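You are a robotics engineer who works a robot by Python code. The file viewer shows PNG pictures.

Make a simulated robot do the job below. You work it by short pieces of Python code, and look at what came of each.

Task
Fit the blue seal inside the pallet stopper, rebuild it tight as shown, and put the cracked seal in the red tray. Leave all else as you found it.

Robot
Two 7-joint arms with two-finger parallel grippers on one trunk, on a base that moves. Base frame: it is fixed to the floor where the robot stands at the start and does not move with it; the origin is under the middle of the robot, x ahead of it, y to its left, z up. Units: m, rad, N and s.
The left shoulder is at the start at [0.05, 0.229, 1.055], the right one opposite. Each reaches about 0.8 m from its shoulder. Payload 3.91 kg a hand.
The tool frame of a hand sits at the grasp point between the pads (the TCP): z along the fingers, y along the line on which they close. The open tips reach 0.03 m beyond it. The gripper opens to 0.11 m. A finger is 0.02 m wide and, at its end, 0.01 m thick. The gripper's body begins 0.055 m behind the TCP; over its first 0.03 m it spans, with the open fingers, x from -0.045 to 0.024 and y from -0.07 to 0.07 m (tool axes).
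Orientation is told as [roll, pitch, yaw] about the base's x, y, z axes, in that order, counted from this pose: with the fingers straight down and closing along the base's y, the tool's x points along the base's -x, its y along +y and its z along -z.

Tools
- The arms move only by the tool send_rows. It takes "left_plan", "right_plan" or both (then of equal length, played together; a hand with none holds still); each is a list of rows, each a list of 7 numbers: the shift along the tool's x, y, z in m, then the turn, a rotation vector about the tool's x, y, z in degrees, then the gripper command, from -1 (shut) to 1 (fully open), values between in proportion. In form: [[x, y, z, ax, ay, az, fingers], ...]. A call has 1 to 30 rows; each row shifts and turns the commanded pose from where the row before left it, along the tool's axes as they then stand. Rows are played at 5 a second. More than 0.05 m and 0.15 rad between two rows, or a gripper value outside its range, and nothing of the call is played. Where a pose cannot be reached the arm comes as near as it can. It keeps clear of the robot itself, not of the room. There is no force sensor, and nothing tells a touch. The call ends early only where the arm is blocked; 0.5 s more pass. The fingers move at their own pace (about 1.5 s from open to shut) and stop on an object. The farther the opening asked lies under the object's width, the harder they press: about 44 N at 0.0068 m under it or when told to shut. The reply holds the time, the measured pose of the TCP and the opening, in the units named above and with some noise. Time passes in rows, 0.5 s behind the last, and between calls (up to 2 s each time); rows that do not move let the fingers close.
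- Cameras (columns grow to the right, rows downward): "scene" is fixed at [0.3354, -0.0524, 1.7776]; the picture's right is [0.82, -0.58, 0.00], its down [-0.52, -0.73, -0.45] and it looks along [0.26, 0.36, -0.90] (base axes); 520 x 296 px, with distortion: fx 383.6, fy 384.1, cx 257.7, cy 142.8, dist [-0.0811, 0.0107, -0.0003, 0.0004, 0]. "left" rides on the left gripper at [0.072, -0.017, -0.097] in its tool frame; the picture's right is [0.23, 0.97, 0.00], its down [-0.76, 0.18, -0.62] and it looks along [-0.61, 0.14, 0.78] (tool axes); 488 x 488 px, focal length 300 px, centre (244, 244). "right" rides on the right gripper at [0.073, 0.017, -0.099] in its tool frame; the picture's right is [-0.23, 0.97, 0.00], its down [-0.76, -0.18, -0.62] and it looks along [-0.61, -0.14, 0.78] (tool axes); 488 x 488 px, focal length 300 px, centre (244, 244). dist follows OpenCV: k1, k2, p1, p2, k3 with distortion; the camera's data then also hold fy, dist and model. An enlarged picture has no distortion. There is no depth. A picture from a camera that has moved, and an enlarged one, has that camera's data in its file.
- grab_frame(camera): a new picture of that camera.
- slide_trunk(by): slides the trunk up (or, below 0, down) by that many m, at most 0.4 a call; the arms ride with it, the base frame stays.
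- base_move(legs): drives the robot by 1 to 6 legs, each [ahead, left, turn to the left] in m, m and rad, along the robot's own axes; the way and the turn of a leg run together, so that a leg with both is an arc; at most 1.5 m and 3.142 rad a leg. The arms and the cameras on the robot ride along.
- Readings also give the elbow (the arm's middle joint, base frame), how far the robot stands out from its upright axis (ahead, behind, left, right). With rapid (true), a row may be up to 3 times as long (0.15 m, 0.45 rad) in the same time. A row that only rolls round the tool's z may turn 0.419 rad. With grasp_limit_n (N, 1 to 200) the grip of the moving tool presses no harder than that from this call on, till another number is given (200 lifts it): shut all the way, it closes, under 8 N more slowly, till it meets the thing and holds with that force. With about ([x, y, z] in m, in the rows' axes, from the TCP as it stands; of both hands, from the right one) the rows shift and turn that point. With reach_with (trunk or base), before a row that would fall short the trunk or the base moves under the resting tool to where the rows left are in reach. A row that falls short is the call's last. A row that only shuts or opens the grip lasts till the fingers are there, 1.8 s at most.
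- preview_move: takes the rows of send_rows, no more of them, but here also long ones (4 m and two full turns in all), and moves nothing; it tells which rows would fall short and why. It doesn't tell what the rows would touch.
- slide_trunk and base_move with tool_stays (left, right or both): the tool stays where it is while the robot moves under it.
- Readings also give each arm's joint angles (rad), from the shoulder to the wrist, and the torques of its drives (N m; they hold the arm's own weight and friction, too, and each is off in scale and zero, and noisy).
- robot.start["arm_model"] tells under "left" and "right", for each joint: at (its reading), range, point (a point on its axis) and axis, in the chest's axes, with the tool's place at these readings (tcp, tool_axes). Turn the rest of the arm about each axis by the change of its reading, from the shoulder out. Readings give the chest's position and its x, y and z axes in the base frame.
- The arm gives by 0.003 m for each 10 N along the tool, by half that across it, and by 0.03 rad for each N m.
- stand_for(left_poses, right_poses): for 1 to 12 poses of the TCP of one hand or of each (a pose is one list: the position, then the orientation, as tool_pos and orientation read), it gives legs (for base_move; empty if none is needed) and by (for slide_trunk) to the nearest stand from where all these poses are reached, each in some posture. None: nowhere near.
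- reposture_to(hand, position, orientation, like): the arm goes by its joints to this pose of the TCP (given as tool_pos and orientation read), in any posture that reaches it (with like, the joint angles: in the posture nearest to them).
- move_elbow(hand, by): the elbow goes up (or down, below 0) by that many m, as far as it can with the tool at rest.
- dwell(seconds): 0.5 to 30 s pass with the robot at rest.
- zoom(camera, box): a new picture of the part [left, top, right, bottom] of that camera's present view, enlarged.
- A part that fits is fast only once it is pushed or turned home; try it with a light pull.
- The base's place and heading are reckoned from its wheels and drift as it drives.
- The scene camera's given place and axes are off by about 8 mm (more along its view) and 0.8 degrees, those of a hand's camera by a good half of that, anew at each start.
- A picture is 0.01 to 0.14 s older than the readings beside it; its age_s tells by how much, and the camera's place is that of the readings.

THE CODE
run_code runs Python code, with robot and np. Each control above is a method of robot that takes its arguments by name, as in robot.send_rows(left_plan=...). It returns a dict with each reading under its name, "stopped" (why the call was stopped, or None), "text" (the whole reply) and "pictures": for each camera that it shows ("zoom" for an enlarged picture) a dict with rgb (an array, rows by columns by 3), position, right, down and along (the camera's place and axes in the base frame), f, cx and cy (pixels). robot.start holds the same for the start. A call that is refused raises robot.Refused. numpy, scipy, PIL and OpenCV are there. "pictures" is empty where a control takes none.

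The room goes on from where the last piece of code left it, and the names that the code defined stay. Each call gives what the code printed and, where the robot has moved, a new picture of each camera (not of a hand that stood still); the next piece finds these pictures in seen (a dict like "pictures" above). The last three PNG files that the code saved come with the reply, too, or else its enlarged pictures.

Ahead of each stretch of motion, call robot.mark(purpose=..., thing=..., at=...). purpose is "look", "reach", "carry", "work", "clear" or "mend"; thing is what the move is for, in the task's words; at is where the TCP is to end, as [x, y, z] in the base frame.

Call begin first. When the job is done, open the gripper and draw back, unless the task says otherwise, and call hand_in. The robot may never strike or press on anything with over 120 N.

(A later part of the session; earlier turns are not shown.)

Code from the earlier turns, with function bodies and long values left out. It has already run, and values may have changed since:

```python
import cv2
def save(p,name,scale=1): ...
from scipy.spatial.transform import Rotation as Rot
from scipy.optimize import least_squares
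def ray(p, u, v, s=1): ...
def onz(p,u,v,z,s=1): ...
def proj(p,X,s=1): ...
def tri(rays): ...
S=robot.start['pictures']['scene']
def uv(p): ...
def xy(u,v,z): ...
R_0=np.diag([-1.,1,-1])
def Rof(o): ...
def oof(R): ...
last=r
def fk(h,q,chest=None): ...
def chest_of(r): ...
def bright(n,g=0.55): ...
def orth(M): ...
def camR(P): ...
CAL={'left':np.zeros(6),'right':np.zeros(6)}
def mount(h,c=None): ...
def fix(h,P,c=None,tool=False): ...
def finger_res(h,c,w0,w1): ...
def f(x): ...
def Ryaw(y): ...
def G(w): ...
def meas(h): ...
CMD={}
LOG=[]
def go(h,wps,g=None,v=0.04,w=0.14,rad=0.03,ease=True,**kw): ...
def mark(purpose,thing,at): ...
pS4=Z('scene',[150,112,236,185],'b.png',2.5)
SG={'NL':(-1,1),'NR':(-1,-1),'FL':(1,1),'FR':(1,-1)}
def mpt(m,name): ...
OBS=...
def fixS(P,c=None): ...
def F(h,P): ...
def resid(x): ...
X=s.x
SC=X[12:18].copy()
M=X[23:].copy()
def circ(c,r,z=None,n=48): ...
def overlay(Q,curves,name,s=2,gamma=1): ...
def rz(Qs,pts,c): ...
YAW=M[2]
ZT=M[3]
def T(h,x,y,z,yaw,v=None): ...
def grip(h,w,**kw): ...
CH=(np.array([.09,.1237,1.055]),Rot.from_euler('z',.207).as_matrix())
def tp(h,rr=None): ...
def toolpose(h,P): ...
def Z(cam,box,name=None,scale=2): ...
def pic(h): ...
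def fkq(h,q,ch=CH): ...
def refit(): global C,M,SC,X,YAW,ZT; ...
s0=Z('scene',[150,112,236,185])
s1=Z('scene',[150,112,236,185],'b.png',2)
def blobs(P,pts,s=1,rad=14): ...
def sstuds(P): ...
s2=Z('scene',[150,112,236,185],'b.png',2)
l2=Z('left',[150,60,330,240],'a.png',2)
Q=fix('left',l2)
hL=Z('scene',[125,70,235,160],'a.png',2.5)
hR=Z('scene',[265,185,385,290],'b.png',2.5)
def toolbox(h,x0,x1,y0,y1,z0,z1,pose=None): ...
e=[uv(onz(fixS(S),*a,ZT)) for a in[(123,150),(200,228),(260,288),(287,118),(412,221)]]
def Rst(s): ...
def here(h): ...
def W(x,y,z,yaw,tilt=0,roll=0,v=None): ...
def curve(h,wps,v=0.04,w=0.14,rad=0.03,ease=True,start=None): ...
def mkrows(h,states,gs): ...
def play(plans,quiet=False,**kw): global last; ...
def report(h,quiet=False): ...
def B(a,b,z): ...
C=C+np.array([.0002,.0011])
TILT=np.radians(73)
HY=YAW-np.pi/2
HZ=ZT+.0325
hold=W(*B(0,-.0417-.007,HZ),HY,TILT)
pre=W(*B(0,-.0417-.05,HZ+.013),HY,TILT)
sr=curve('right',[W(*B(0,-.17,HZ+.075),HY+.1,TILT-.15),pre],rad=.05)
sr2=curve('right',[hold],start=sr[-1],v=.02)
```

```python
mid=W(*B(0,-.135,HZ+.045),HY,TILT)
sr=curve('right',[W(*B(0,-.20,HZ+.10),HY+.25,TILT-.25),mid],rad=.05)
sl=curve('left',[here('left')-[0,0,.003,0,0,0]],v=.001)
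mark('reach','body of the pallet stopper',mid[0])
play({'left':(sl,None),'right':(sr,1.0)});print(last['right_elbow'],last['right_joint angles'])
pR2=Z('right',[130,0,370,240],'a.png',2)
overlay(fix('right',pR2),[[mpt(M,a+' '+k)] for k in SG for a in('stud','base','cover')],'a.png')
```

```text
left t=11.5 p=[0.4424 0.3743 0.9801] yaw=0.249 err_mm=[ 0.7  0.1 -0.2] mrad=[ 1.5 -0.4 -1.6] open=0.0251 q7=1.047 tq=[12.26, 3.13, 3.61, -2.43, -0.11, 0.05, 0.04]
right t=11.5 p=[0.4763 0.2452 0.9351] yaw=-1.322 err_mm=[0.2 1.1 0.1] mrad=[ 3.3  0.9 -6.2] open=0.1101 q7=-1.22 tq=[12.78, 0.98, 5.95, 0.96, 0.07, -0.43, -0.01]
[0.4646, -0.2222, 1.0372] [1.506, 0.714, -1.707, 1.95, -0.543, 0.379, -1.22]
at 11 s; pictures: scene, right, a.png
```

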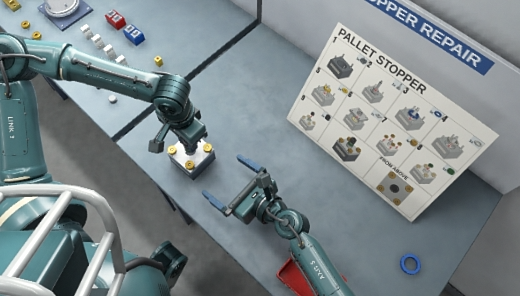

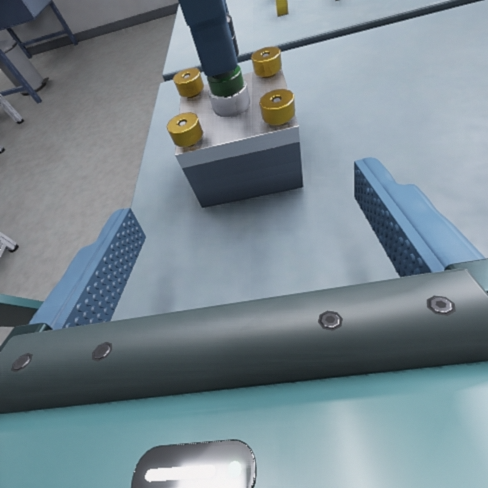

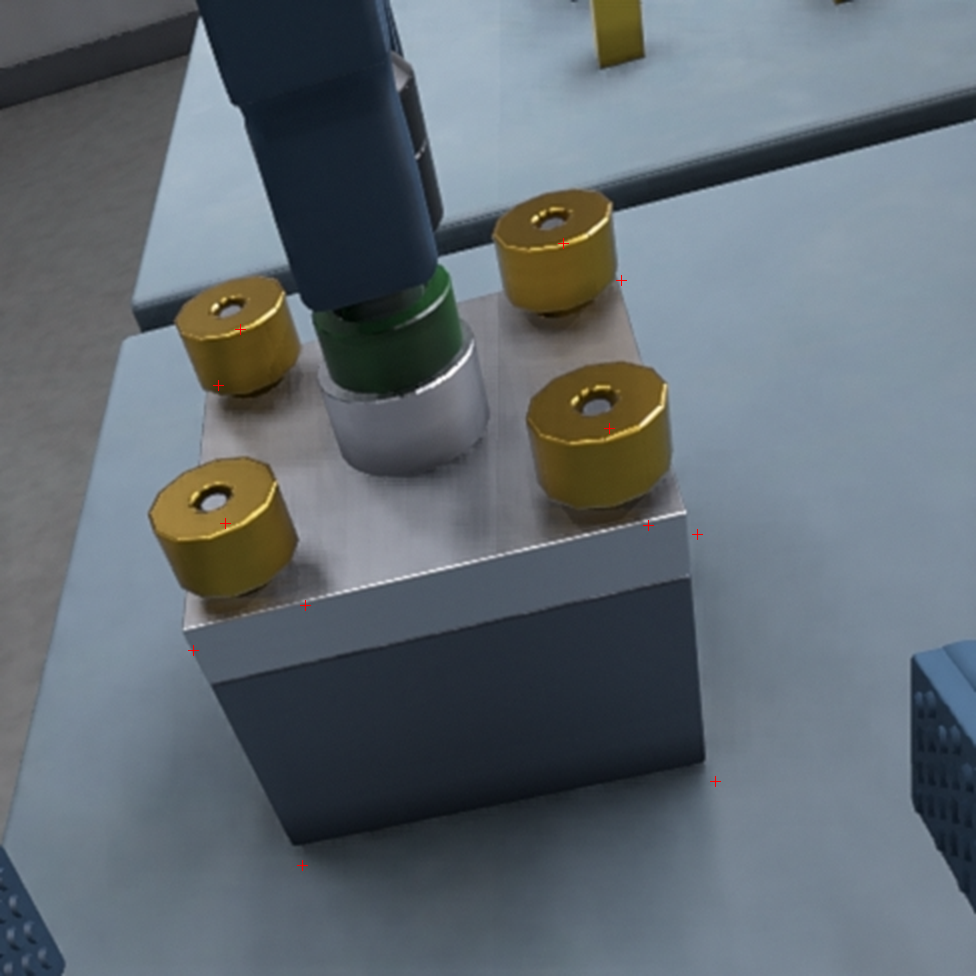

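```python
s3=Z('scene',[150,112,236,185],'b.png',2);print(sstuds(s3).ravel())
l3=Z('left',[150,60,330,240],'a.png',2)
def autostuds(h,P,keys,rad=14,Mm=None):
    Mm=M if Mm is None else Mm
    b=blobs(P,proj(F(h,P),[mpt(Mm,'stud '+k) for k in keys]),rad=rad)
    return {'stud '+k:tuple(x) for k,x in zip(keys,b) if not np.isnan(x[0])}
OB=[(k,P,s,ob,0) for k,P,s,ob in OBS]
OB.append(('scene',pS4,1,autostuds('scene',pS4,['NL','NR','FR'],9),0))
OB.append(('scene',s3,1,autostuds('scene',s3,['NL','NR','FR'],9),1))
OB.append(('left',l3,1,autostuds('left',l3,['NL','NR'],22),1))
OB.append(('right',pR2,2,{'stud NL':(231,312),'stud FL':(553,224),'stud FR':(596,406),'stud NR':(214,502),'cover NR':(183,631),'cover FR':(686,512),'btop NR':(216,685),'btop FR':(690,576),'base NR':(293,845),'base FR':(705,761)},1))
def bundle(OB,sp=.0005,sr=.002,show=True):
    global SC,M,C,YAW,ZT,EP,XB,VE
    ne=max(o[4] for o in OB);nv=len(OB)
    def res(x):
        cl,cr,cs,od,w,m=x[:6],x[6:12],x[12:18],x[18:21],x[21:23],x[23:33];ep=x[33:33+3*ne].reshape(-1,3);ve=x[33+3*ne:].reshape(-1,6)
        out=[finger_res('left',cl,*w)/4,finger_res('right',cr,*w)/4,cl[:3]/.005,cl[3:]/.006,cr[:3]/.005,cr[3:]/.006,(w-.01)/.003,cs[:3]/.01,cs[3:]/.015,od/.006,ep.ravel()/.05]
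        for (k,P,s,ob,e),v in zip(OB,ve):
            mm=m.copy()
            if e: mm[:3]+=ep[e-1]
            if k=='scene': Q=fixS(P,cs)
            else:
                P2=dict(P);p,R=P['tp'];P2['tp']=(p+v[:3],Rot.from_rotvec(v[3:]).as_matrix()@R)
                Q=fixS(fix('left',P2,cl),np.r_[od[0],od[1],0,0,0,od[2]]) if k=='old' else fix(k,P2,cl if k=='left' else cr)
            out+=[v[:3]/sp,v[3:]/sr,((proj(Q,[mpt(mm,n) for n in ob],s)-np.array(list(ob.values())))/(1.5 if s>1 else .5)).ravel()]
        return np.concatenate(out)
    s=least_squares(res,np.r_[X,np.zeros(3*ne+6*nv)],x_scale=.001);x=s.x;XB=x
    CAL['left']=x[:6].copy();CAL['right']=x[6:12].copy();SC=x[12:18].copy();M=x[23:33].copy();EP=x[33:33+3*ne].reshape(-1,3);VE=x[33+3*ne:].reshape(-1,6)
    if ne: M[:3]+=EP[-1]
    C=M[:2].copy();YAW=M[2];ZT=M[3]
    if show:
        print('L',x[:6]*1e3,'R',x[6:12]*1e3,'S',x[12:18]*1e3);print('M',M,'ep',EP*1e3,'rms',np.sqrt(np.mean(s.fun**2)))
        for o,v in zip(OB,VE):
            if o[0]!='scene': print(o[0],o[4],(v*1e3).round(1))
bundle(OB)
```

```text
[175.2419 151.1129 246.9194 212.2419 318.9706 142.1765]
L [ 7.2     1.1341 -8.2289 -7.8244  0.8178 -1.6814] R [ 0.5912  1.8543 -1.0101  1.0175  0.9748 -2.3179] S [ 2.7037  5.5876 -2.2578 -6.3461 -9.7845  4.4253]
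M [0.442  0.3745 0.2474 0.861  0.0307 0.0689 0.0412 0.0548 0.0423 0.1063] ep [[ 0.1379  1.0947 -2.0957]] rms 0.5934871287547477
left 0 [-0.4 -0.5  0.  -0.5  0.3  0.2]
right 0 [-0.4  0.6 -0.2 -0.3  0.6  0.7]
old 0 [ 0.   0.  -0.4 -1.6  1.3  0.1]
left 0 [-0.   0.   0.8  1.2 -1.  -0.4]
left 1 [ 0.3  0.2  0.1  0.1 -0.2  0.2]
right 1 [ 0.4 -0.3 -0.3 -0.   0.4 -0.6]
at 11 s; pictures: b.png, a.png
```

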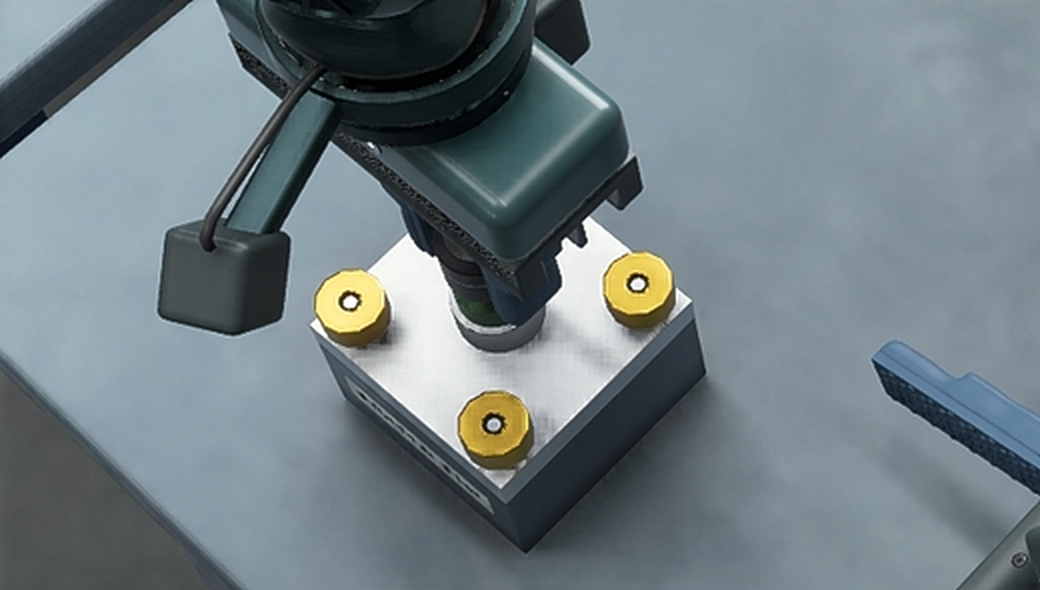

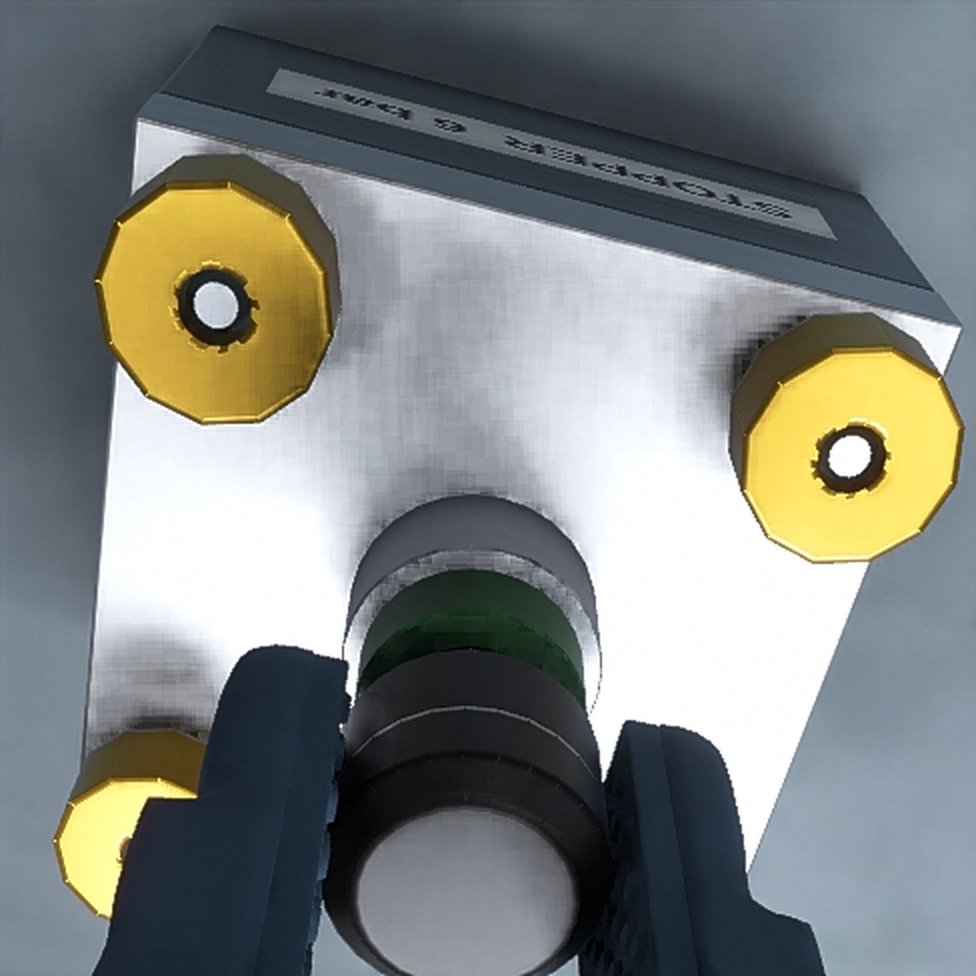

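```python
HY=YAW-np.pi/2+.004;HZ=ZT+.0315
hold=W(*B(0,-.0412-.007,HZ),HY,TILT,v=.018)
sr=curve('right',[W(*B(0,-.0412-.04,HZ+.010),HY,TILT,v=.03),hold],rad=.02)
mark('reach','body of the pallet stopper',hold[0])
play({'right':(sr+[sr[-1]],[1.0]*(len(sr)-1)+[G(.098),-1])});print(last['right_elbow']);report('left')
s4=Z('scene',[150,112,236,185],'b.png',2);print(sstuds(s4).ravel())
pR3=Z('right',[110,0,380,270],'a.png',2)
overlay(fix('right',pR3),[[mpt(M,a+' '+k)] for k in SG for a in('stud','base','cover')],'a.png')
```

```text
right t=13.7 p=[0.4531 0.3283 0.8926] yaw=-1.319 err_mm=[-0.7  0.6  0.1] mrad=[ 1.1  1.2 -1.3] open=0.084 q7=-1.199 tq=[12.12, 0.14, 6.79, 0.67, -0.02, -0.29, -0.16]
[0.4892, -0.1411, 1.0131]
left t=13.7 p=[0.4426 0.3746 0.9801] yaw=0.249 err_mm=[ 1.   0.4 -0.2] mrad=[ 2.9 -1.8 -0.1] open=0.0251 q7=1.049 tq=[12.56, 2.78, 3.7, -2.44, -0.02, -0.09, -0.01]
[175.5    151.     247.3235 211.8529 319.4688 141.5938]
at 14 s; pictures: scene, right, b.png, a.png
```

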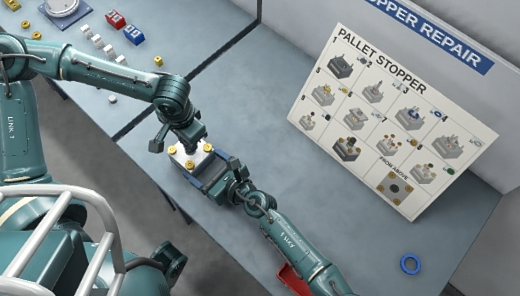

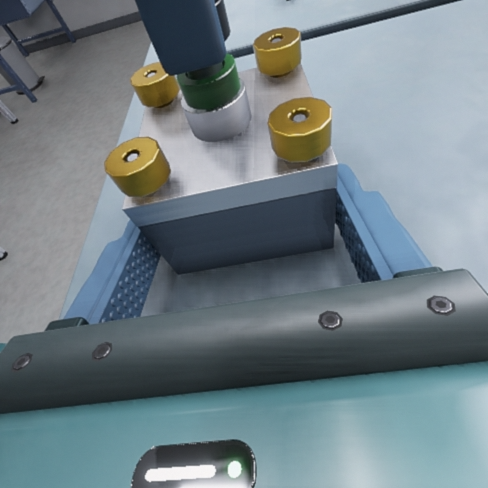

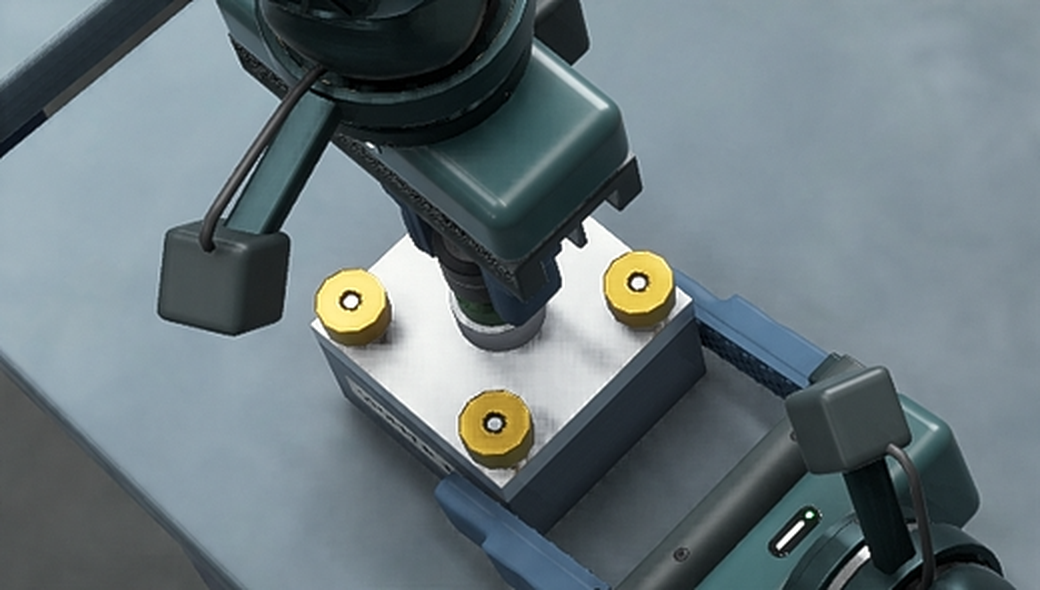

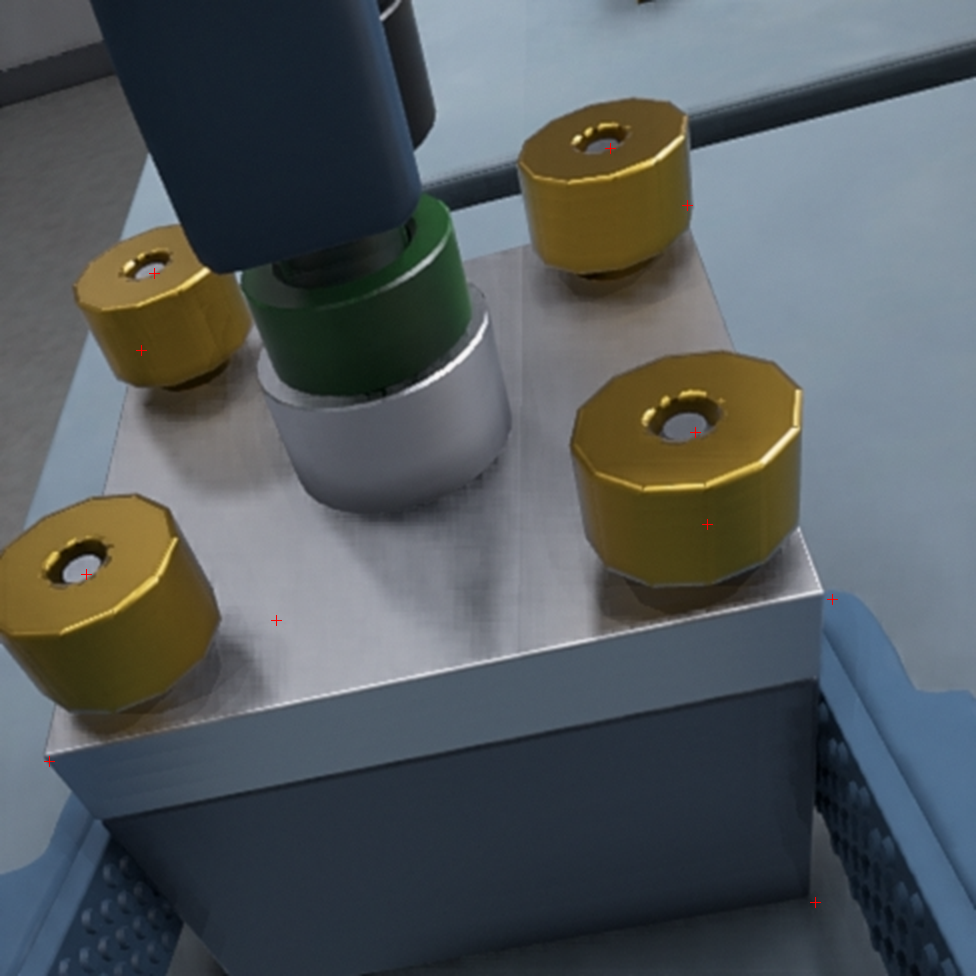

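```python
mark('work','black cap',[*C,.992])
go('left',[here('left')+[0,0,.010,0,0,0]],v=.003);report('right')
pR4=Z('right',[110,0,380,270],'a.png',2);l4=Z('left',[150,60,330,240],'b.png',2)
```

```text
left t=15.2 p=[0.4423 0.3742 0.991 ] yaw=0.249 err_mm=[ 0.7 -0.   0.8] mrad=[ 1.6 -1.2  1.3] open=0.0251 q7=1.04 tq=[11.89, 3.39, 3.26, -2.36, 0.02, -0.03, 0.01]
right t=15.2 p=[0.4536 0.3284 0.8925] yaw=-1.319 err_mm=[-0.3  0.6  0.1] mrad=[ 1.9  0.8 -1.1] open=0.084 q7=-1.201 tq=[14.02, -0.38, 5.2, 1.31, 0.14, -0.34, 0.38]
at 15 s; pictures: scene, left, a.png, b.png
```

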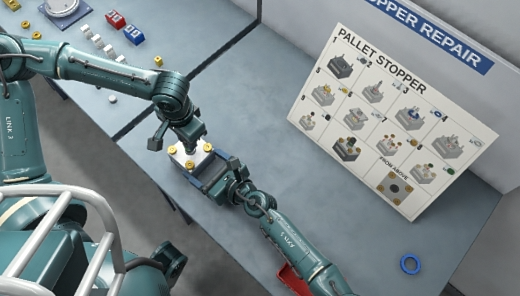

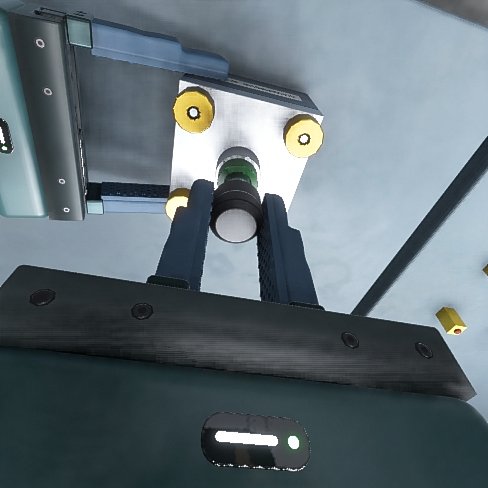

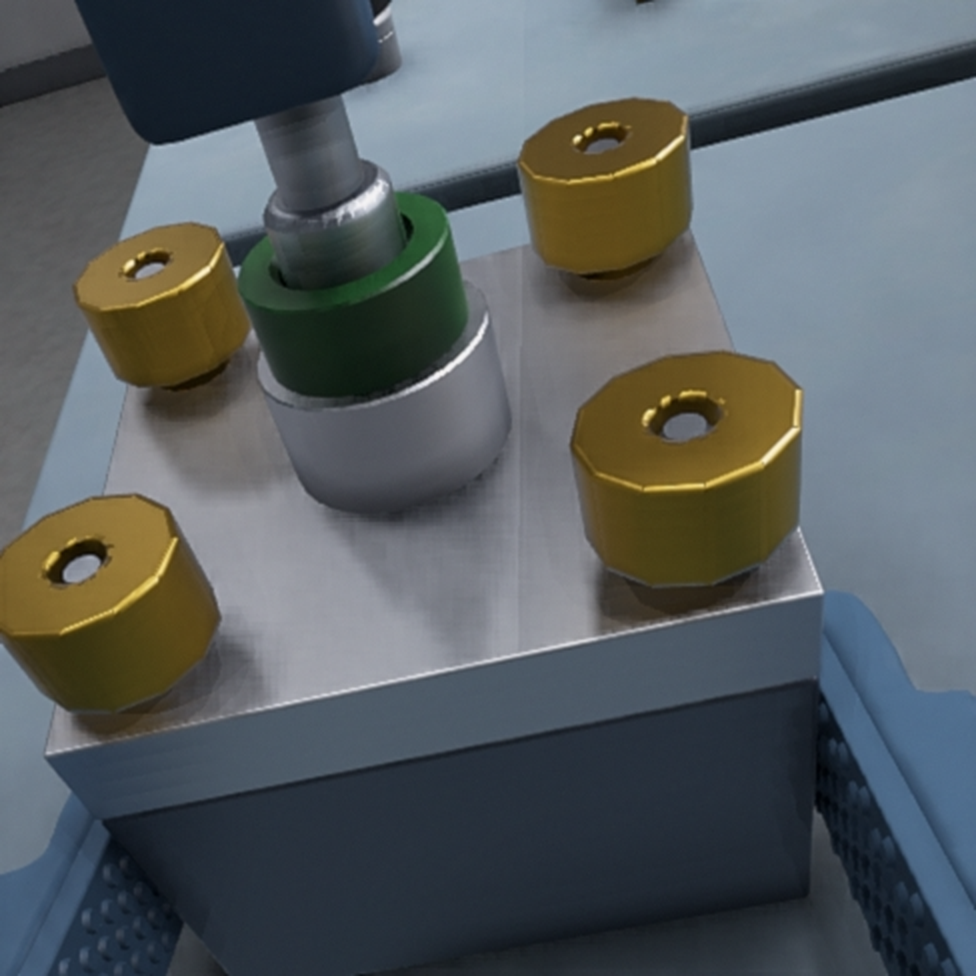

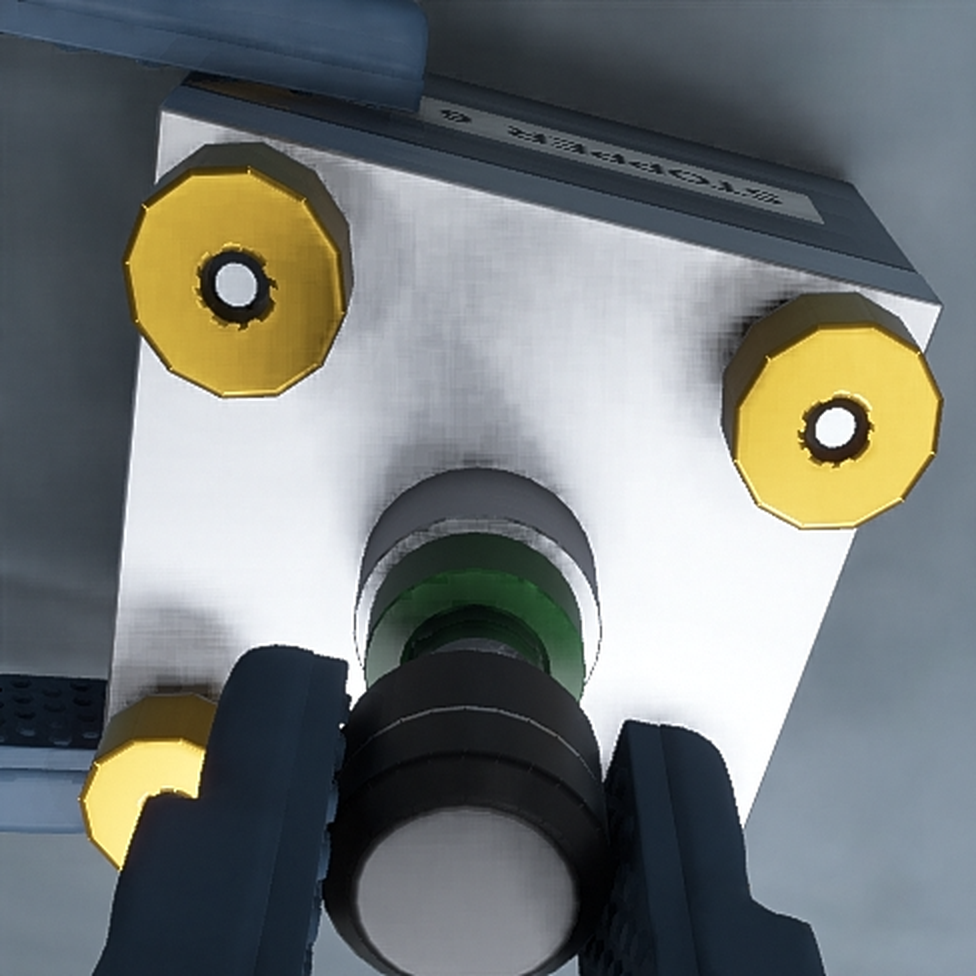

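```python
OB.append(('scene',s4,1,autostuds('scene',s4,['NL','NR','FR'],9),2))
OB.append(('left',l4,2,{'stud NR':(236.5,285),'stud NL':(836,428),'cover NR':(160,111),'cover NL':(943,305),'btop NR':(183,85),'btop NL':(915,269),'base NL':(853,183)},2))
OB.append(('right',pR4,2,{'stud NL':(151,271),'stud FL':(602,146),'stud FR':(685,427),'stud NR':(82,569),'cover NR':(46,759),'cover FR':(823,592),'btop NR':(104,821),'btop FR':(819,680),'base FR':(809,894)},2))
bundle(OB)
def fitring(views,c=None,r0=.012,z0=.94,fixr=None,fixz=None):
    """views: [(Q,scale,pts)] -> centre, radius, z"""
    def un(x): return (np.array(c[:2]) if c is not None else x[2:4]),(x[0] if fixr is None else fixr),(x[1] if fixz is None else fixz)
    def f(x):
        cc,r,z=un(x);o=[]
        for Q,s,pp in views:
            for p in pp: o.append((np.linalg.norm(onz(Q,*p,z,s)[:2]-cc)-r)*1e3)
        return np.r_[o,(x-x0)*.01]
    g=np.mean([onz(Q,*p,z0 if fixz is None else fixz,s)[:2] for Q,s,pp in views for p in pp],axis=0);x0=np.r_[r0,z0,g]
    s=least_squares(f,x0,x_scale=.001);cc,r,z=un(s.x);return cc.round(4),round(r,4),round(z,4),s.fun[:-4].round(1)
def FV(h,P):
    for o,v in zip(OB,VE):
        if o[1] is P and h!='scene':
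            P2=dict(P);p,R=P['tp'];P2['tp']=(p+v[:3],Rot.from_rotvec(v[3:]).as_matrix()@R);return fix(h,P2)
    return F(h,P)
QL,QR=FV('left',l4),FV('right',pR4)
print('boss top',fitring([(QL,2,[(480,518),(356,630),(601,635)]),(QR,2,[(260,375),(330,407),(420,383),(490,318)])],C))
print('green top',fitring([(QL,2,[(478,567),(380,625),(572,625)]),(QR,2,[(240,285),(310,308),(400,280),(450,222)])],C))
print('rod shoulder',fitring([(QR,2,[(266,212),(300,229),(360,214),(393,182)])],C))
print('nut top',fitring([(QR,2,[(571,445),(640,488),(706,487),(768,460),(802,391),(737,352),(615,376)])],mpt(M,'stud FR')))
print('nut low',fitring([(QR,2,[(590,545),(655,584),(714,584),(768,560),(800,520)])],mpt(M,'stud FR')))
Qt=fix('left',l4,tool=True)
print('cap foot in tool',fitring([(Qt,2,[(480,650),(400,668),(560,675),(360,700)])],fixr=.0128,z0=.03))
print('cap top in tool',fitring([(Qt,2,[(470,808),(358,890),(575,895),(395,832),(545,835)])],c=[0,0],z0=.01))
```

```text
L [ 7.3285  1.2887 -8.1585 -7.6893  0.1081 -0.3661] R [ 0.577   1.9836 -1.0848  1.3757  0.9106 -1.5184] S [ 2.294   6.0979 -2.8506 -6.2762 -9.8443  3.7043]
M [0.4422 0.3749 0.2521 0.8611 0.0307 0.0688 0.0412 0.0547 0.0422 0.1062] ep [[ 0.1534  1.0458 -2.033 ]
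 [ 0.4105  1.3184  3.4404]] rms 0.6324416050769929
left 0 [-0.4 -0.3  0.  -0.4  0.7  0.5]
right 0 [-0.5  0.8 -0.3  0.1  0.8  0.7]
old 0 [ 0.   0.  -0.5 -1.6  1.6  0.1]
left 0 [-0.1  0.2  0.8  1.2 -0.6 -0.1]
left 1 [ 0.3  0.3  0.1  0.1 -0.2  0.4]
right 1 [ 0.3 -0.1 -0.3  0.2  0.3 -0.6]
left 2 [-0.2 -0.3  0.   0.3 -1.2 -1.2]
right 2 [ 0.7 -0.5  0.1 -0.4  0.2  0.6]
boss top (array([0.4422, 0.3749]), np.float64(0.0136), np.float64(0.93), array([-0.2,  0. ,  0. , -0.2, -0.1, -0. ,  0.5]))
green top (array([0.4422, 0.3749]), np.float64(0.0117), np.float64(0.9397), array([ 0.4, -0. , -0.3, -0.1, -0.3,  0.2,  0.1]))
rod shoulder (array([0.4422, 0.3749]), np.float64(0.0068), np.float64(0.9449), array([-0.2, -0.5,  0.3,  0.4]))
nut top (array([0.4796, 0.3528]), np.float64(0.0106), np.float64(0.9309), array([ 0.2, -0.2,  0.1,  0. , -0. , -0.2,  0.1]))
nut low (array([0.4796, 0.3528]), np.float64(0.0926), np.float64(0.9925), array([-0.,  0.,  0.,  0., -0.]))
cap foot in tool (array([ 0.0047, -0.0002]), 0.0128, np.float64(0.0217), array([ 0., -0., -0.,  0.]))
cap top in tool (array([0, 0]), np.float64(0.0093), np.float64(0.0092), array([ 0. , -0.2,  0.2, -0.3,  0.2]))
at 15 s; pictures: none, as the robot has not moved
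```

```python
PARK={}
PY=YAW
pk=B(-.055,.11,ZT+.031)
mark('carry','black cap',pk)
h0=here('left')
go('left',[W(*h0[:2],1.015,PY,v=.02),W(*pk[:2],1.0,PY,v=.035),W(*pk[:2],pk[2]+.012,PY,v=.03),W(*pk,PY,v=.007)],rad=.02)
l5=Z('left',[150,100,330,280],'a.png',2)
```

```text
left t=17.8 p=[0.362  0.4672 0.8917] yaw=0.252 err_mm=[ 0.5 -0.5 -0.5] mrad=[ 3.5 -0.4  4.7] open=0.0251 q7=1.002 tq=[8.51, 6.85, 3.41, -0.42, -0.06, 0.02, 0.02]
at 18 s; pictures: scene, left, a.png
```

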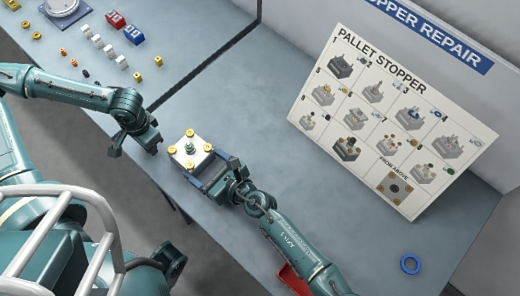

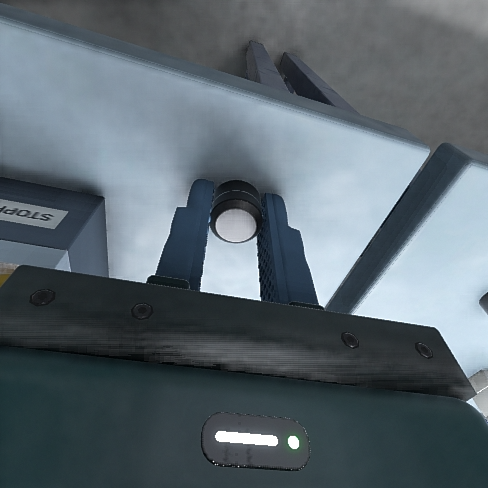

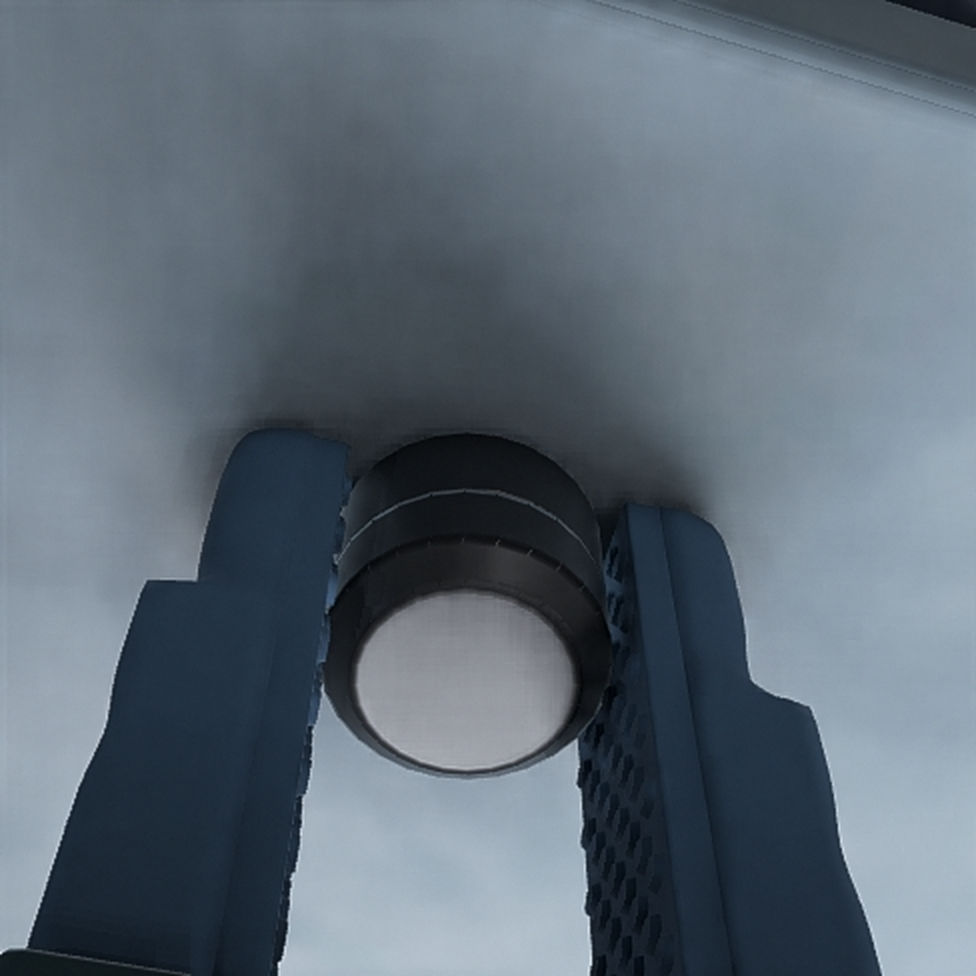

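```python
PARK['cap']=dict(cmd=here('left'),act=tp('left')[0])
def seq(h,*parts,**kw):
    """parts: (states,g) pairs played as one flowing call"""
    S_=[];G_=[]
    for s,g in parts:
        S_+=list(s);G_+=[g]*len(s) if np.isscalar(g) else list(g)
    return play({h:(S_,G_)},**kw)
h0=here('left')
mark('clear','black cap',h0+[0,0,.04,0,0,0])
grip('left',.037,quiet=True)
tgt=np.r_[C-[.0003,-.0002],.9628]
mark('reach','green ring',tgt)
go('left',[W(*h0[:2],1.0,PY,v=.03),W(*tgt[:2],1.008,PY,v=.035),W(*tgt,PY,v=.015)],rad=.02)
pR5=Z('right',[110,0,380,270],'a.png',2);l6=Z('left',[150,100,330,280],'b.png',2)
```

```text
left t=20.9 p=[0.4421 0.3744 0.9633] yaw=0.252 err_mm=[ 0.2 -0.6  0.5] mrad=[ 2.3 -0.6  6. ] open=0.0367 q7=1.072 tq=[12.38, 2.81, 3.3, -2.03, -0.04, 0.01, 0.04]
at 21 s; pictures: scene, left, a.png, b.png
```

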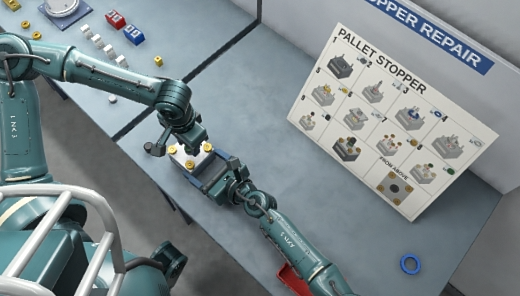

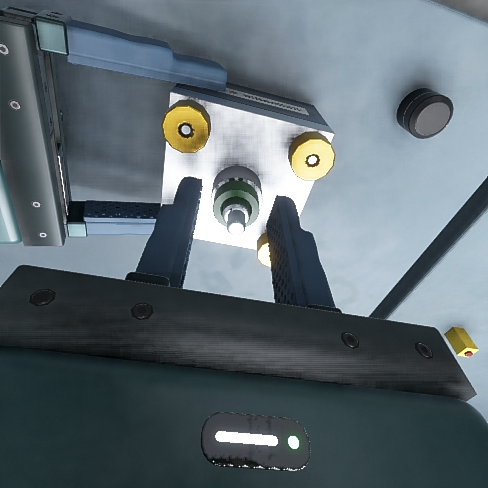

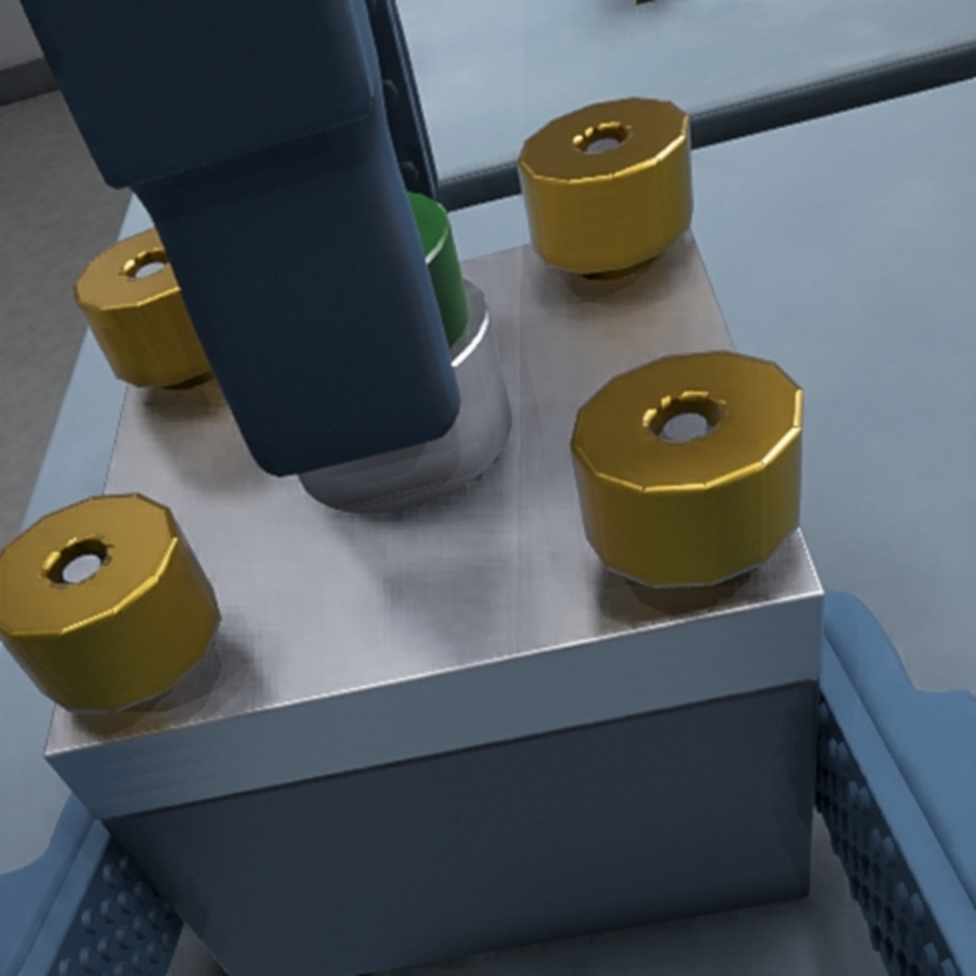

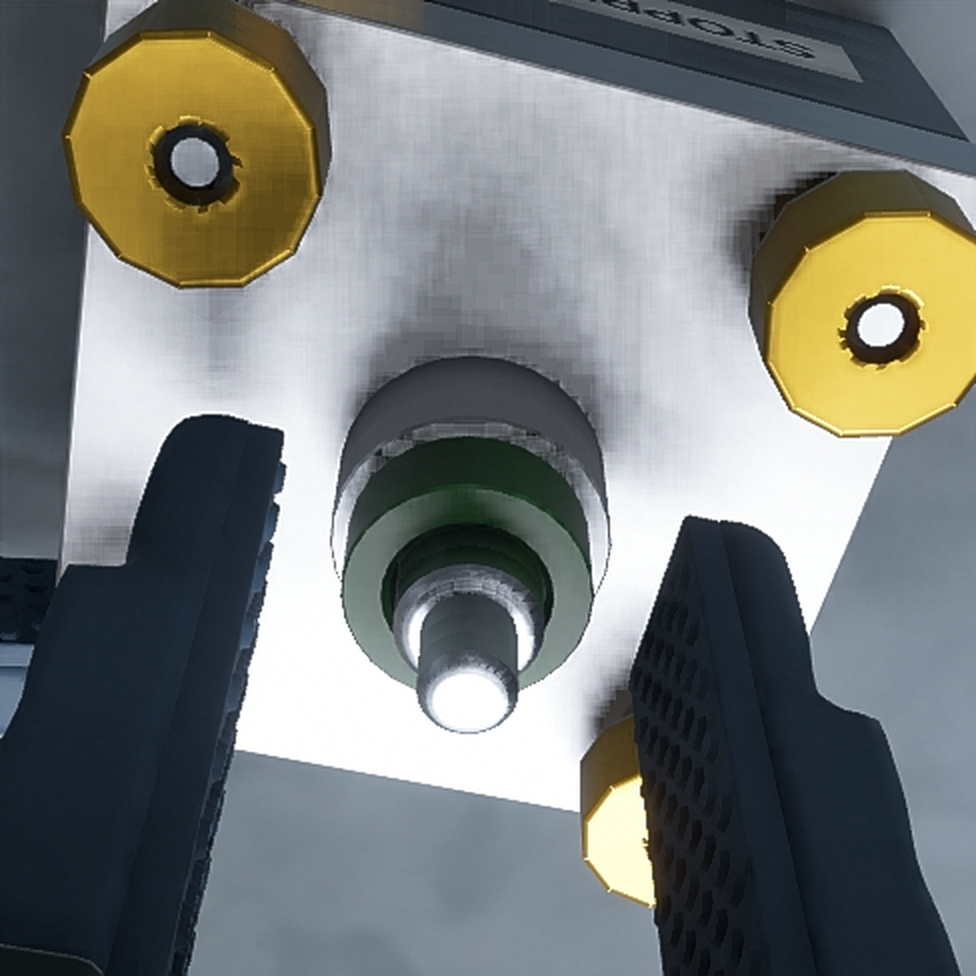

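```python
Q=fix('left',l6)
print('rod top',tri([ray(Q,468,700,2),(np.r_[C,0],np.array([0,0,1.]))]))
mark('work','green ring',here('left'))
grip('left',0)
GR={'green':tp('left')[0]}
l7=Z('left',[150,100,330,280])
h0=here('left');pk=B(-.012,.11,ZT+(GR['green'][2]-.930)+.0002)
mark('carry','green ring',pk)
go('left',[W(*h0[:2],.985,PY,v=.012),W(*h0[:2],1.012,PY,v=.02),W(*pk[:2],1.0,PY,v=.035),W(*pk[:2],pk[2]+.012,PY,v=.03),W(*pk,PY,v=.007)],rad=.012)
l8=Z('left',[150,100,330,280],'a.png',2);pR6=Z('right',[110,0,380,270],'b.png',2)
```

```text
rod top (array([0.4422, 0.3749, 0.9561]), [4.791872219327417e-06, 4.791872219315827e-06])
left t=21.7 p=[0.4421 0.3744 0.9633] yaw=0.252 err_mm=[ 0.2 -0.6  0.5] mrad=[ 2.3 -0.6  6. ] open=0.0227 q7=1.072 tq=[12.18, 3.29, 3.08, -2.06, 0.07, -0.02, 0.04]
left t=24.5 p=[0.403  0.479  0.8937] yaw=0.252 err_mm=[-0.1  0.6 -1. ] mrad=[3.1 2.1 4.6] open=0.0227 q7=0.913 tq=[10.16, 6.42, 3.83, -0.65, -0.05, -0.01, 0.04]
at 25 s; pictures: scene, left, a.png, b.png
```

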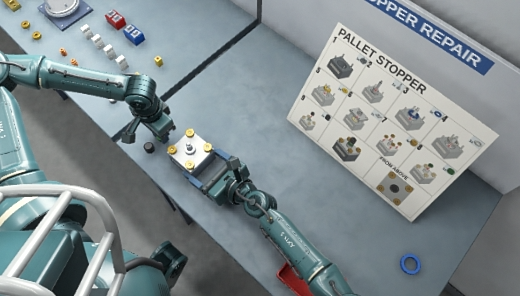

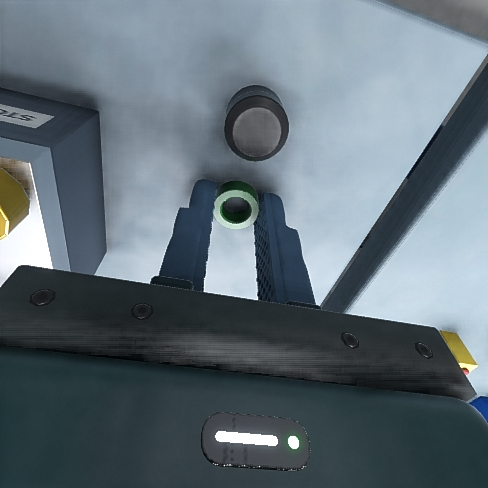

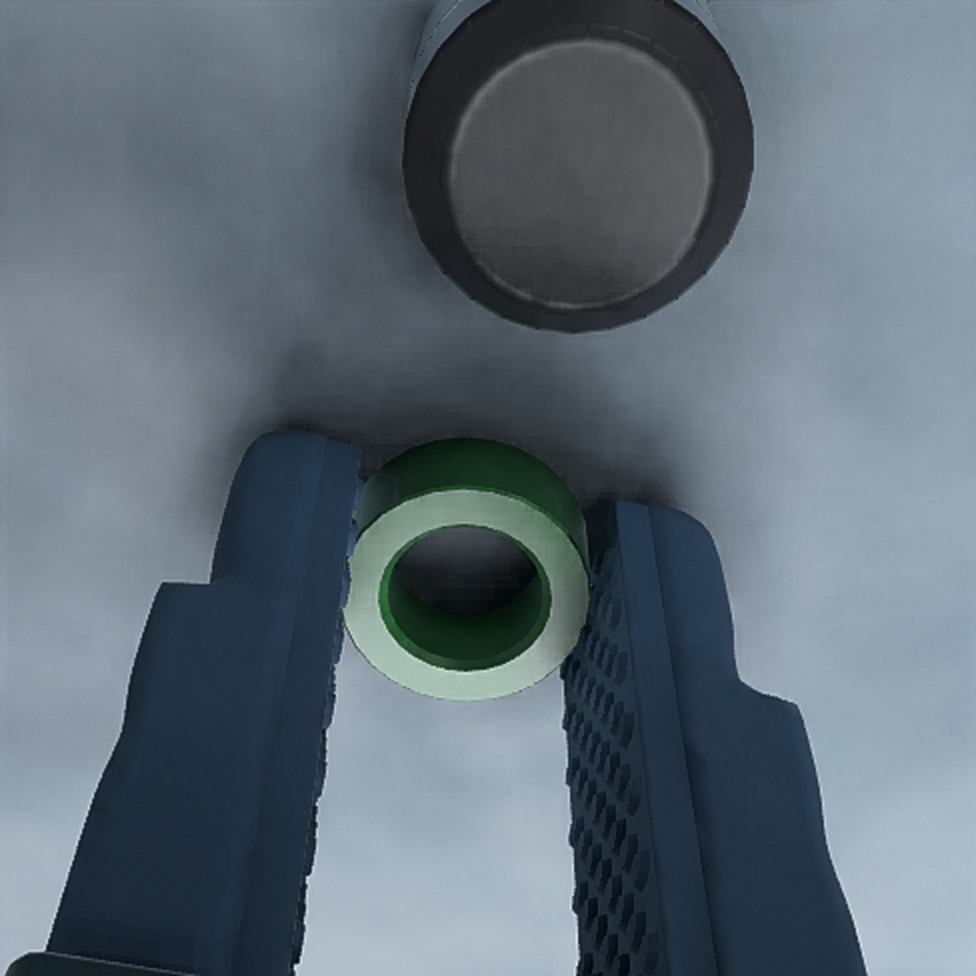

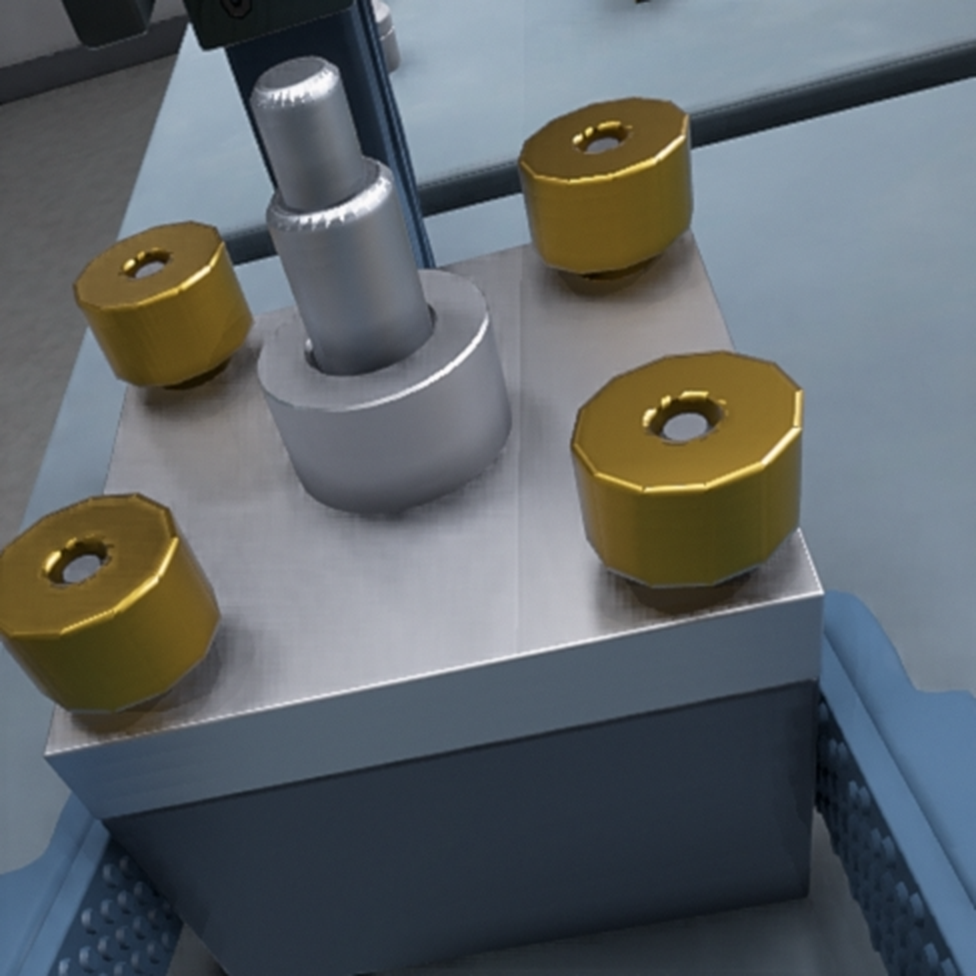

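```python
Qt=fix('left',l8,tool=True)
for px in[(360,447),(325,440),(232,455),(212,583),(163,583),(128,700),(118,745),(48,950),(618,503),(715,535),(738,680),(797,704),(842,865),(880,970)]:
    o,d=ray(Qt,*px,2);p=o+d*(.0096-o[0])/d[0];print(px,'thick',round((abs(p[1])-.0227/2)*1e3,1),'above tip',round((.03-p[2])*1e3,1))
def nutang(Q,c,z,pts,s=2):
    P=np.array([onz(Q,*p,z,s)[:2] for p in pts])-c[:2];a=np.arctan2(P[:,1],P[:,0])
    return np.angle(np.mean(np.exp(12j*a)))/12,np.degrees(a).round(0)%30,np.linalg.norm(P,axis=1).round(4)
QR=FV('right',pR4);QL=FV('left',l4);NA={}
for k,Q,pts in[('NR',QL,[(125,263),(146,206),(248,168),(344,303),(224,396),(275,397)]),('NL',QL,[(736,407),(768,358),(803,528),(942,401),(867,323),(936,452)]),
               ('FR',QR,[(571,445),(640,488),(706,487),(768,460),(802,391),(737,352)]),('FL',QR,[(519,160),(567,181),(615,176),(689,114),(644,98)])]:
    NA[k],a,rr=nutang(Q,mpt(M,'stud '+k),.9309,pts);print(k,np.degrees(NA[k]),a,rr)
```

```text
(360, 447) thick 0.8 above tip 0.4
(325, 440) thick 4.0 above tip 0.5
(232, 455) thick 11.7 above tip 6.7
(212, 583) thick 10.6 above tip 27.5
(163, 583) thick 14.2 above tip 28.7
(128, 700) thick 14.1 above tip 44.0
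(118, 745) thick 13.9 above tip 49.1
(48, 950) thick 14.4 above tip 68.5
(618, 503) thick 0.9 above tip 0.9
(715, 535) thick 10.1 above tip 3.2
(738, 680) thick 9.5 above tip 26.9
(797, 704) thick 14.3 above tip 28.7
(842, 865) thick 14.7 above tip 48.3
(880, 970) thick 15.5 above tip 58.6
NR -14.769490060039706 [15. 14. 15. 19. 15. 13.] [0.0106 0.0105 0.0107 0.0104 0.0106 0.0108]
NL -14.757020916710461 [15. 15. 15. 13. 19. 15.] [0.0108 0.0105 0.0107 0.0106 0.0105 0.0108]
FR 13.207801463485584 [15. 12. 14. 17. 13.  7.] [0.0108 0.0104 0.0107 0.0106 0.0106 0.0105]
FL 12.818696925252688 [14. 14. 16. 13.  4.] [0.0105 0.0104 0.011  0.011  0.0102]
at 25 s; pictures: none, as the robot has not moved
```

```python
PARK['green']=dict(cmd=here('left'),act=tp('left')[0])
h0=here('left')
mark('clear','green ring',h0+[0,0,.03,0,0,0])
grip('left',.031,quiet=True)
n=mpt(M,'stud NL');y0=YAW-np.radians(225);ZN=.9488
mark('reach','first nut',[n[0],n[1],ZN])
go('left',[W(*h0[:2],.93,PY,v=.02),W(*h0[:2],.98,PY-1.3,v=.03),W(*n[:2],.98,y0,v=.03),W(*n[:2],ZN,y0,v=.011)],g=G(.030),w=.36,rad=.008,rapid=True)
print(last['left_joint angles'])
pR7=Z('right',[90,0,360,270],'a.png',2);l9=Z('left',[120,60,360,300],'b.png',2)
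overlay(fix('left',l9),[[mpt(M,a+' '+k)] for k in SG for a in('stud','cover')],'b.png')
```

```text
left t=28.6 p=[0.4052 0.3967 0.9475] yaw=-3.675 err_mm=[ 0.4 -0.3 -1.3] mrad=[-1.5 -0.5  0.9] open=0.0308 q7=-2.765 tq=[10.95, 4.05, 3.56, -1.02, -0.16, 0.04, 0.05]
[-0.904, 2.236, 1.094, 2.147, 1.943, -1.421, -2.765]
at 29 s; pictures: scene, left, a.png, b.png
```

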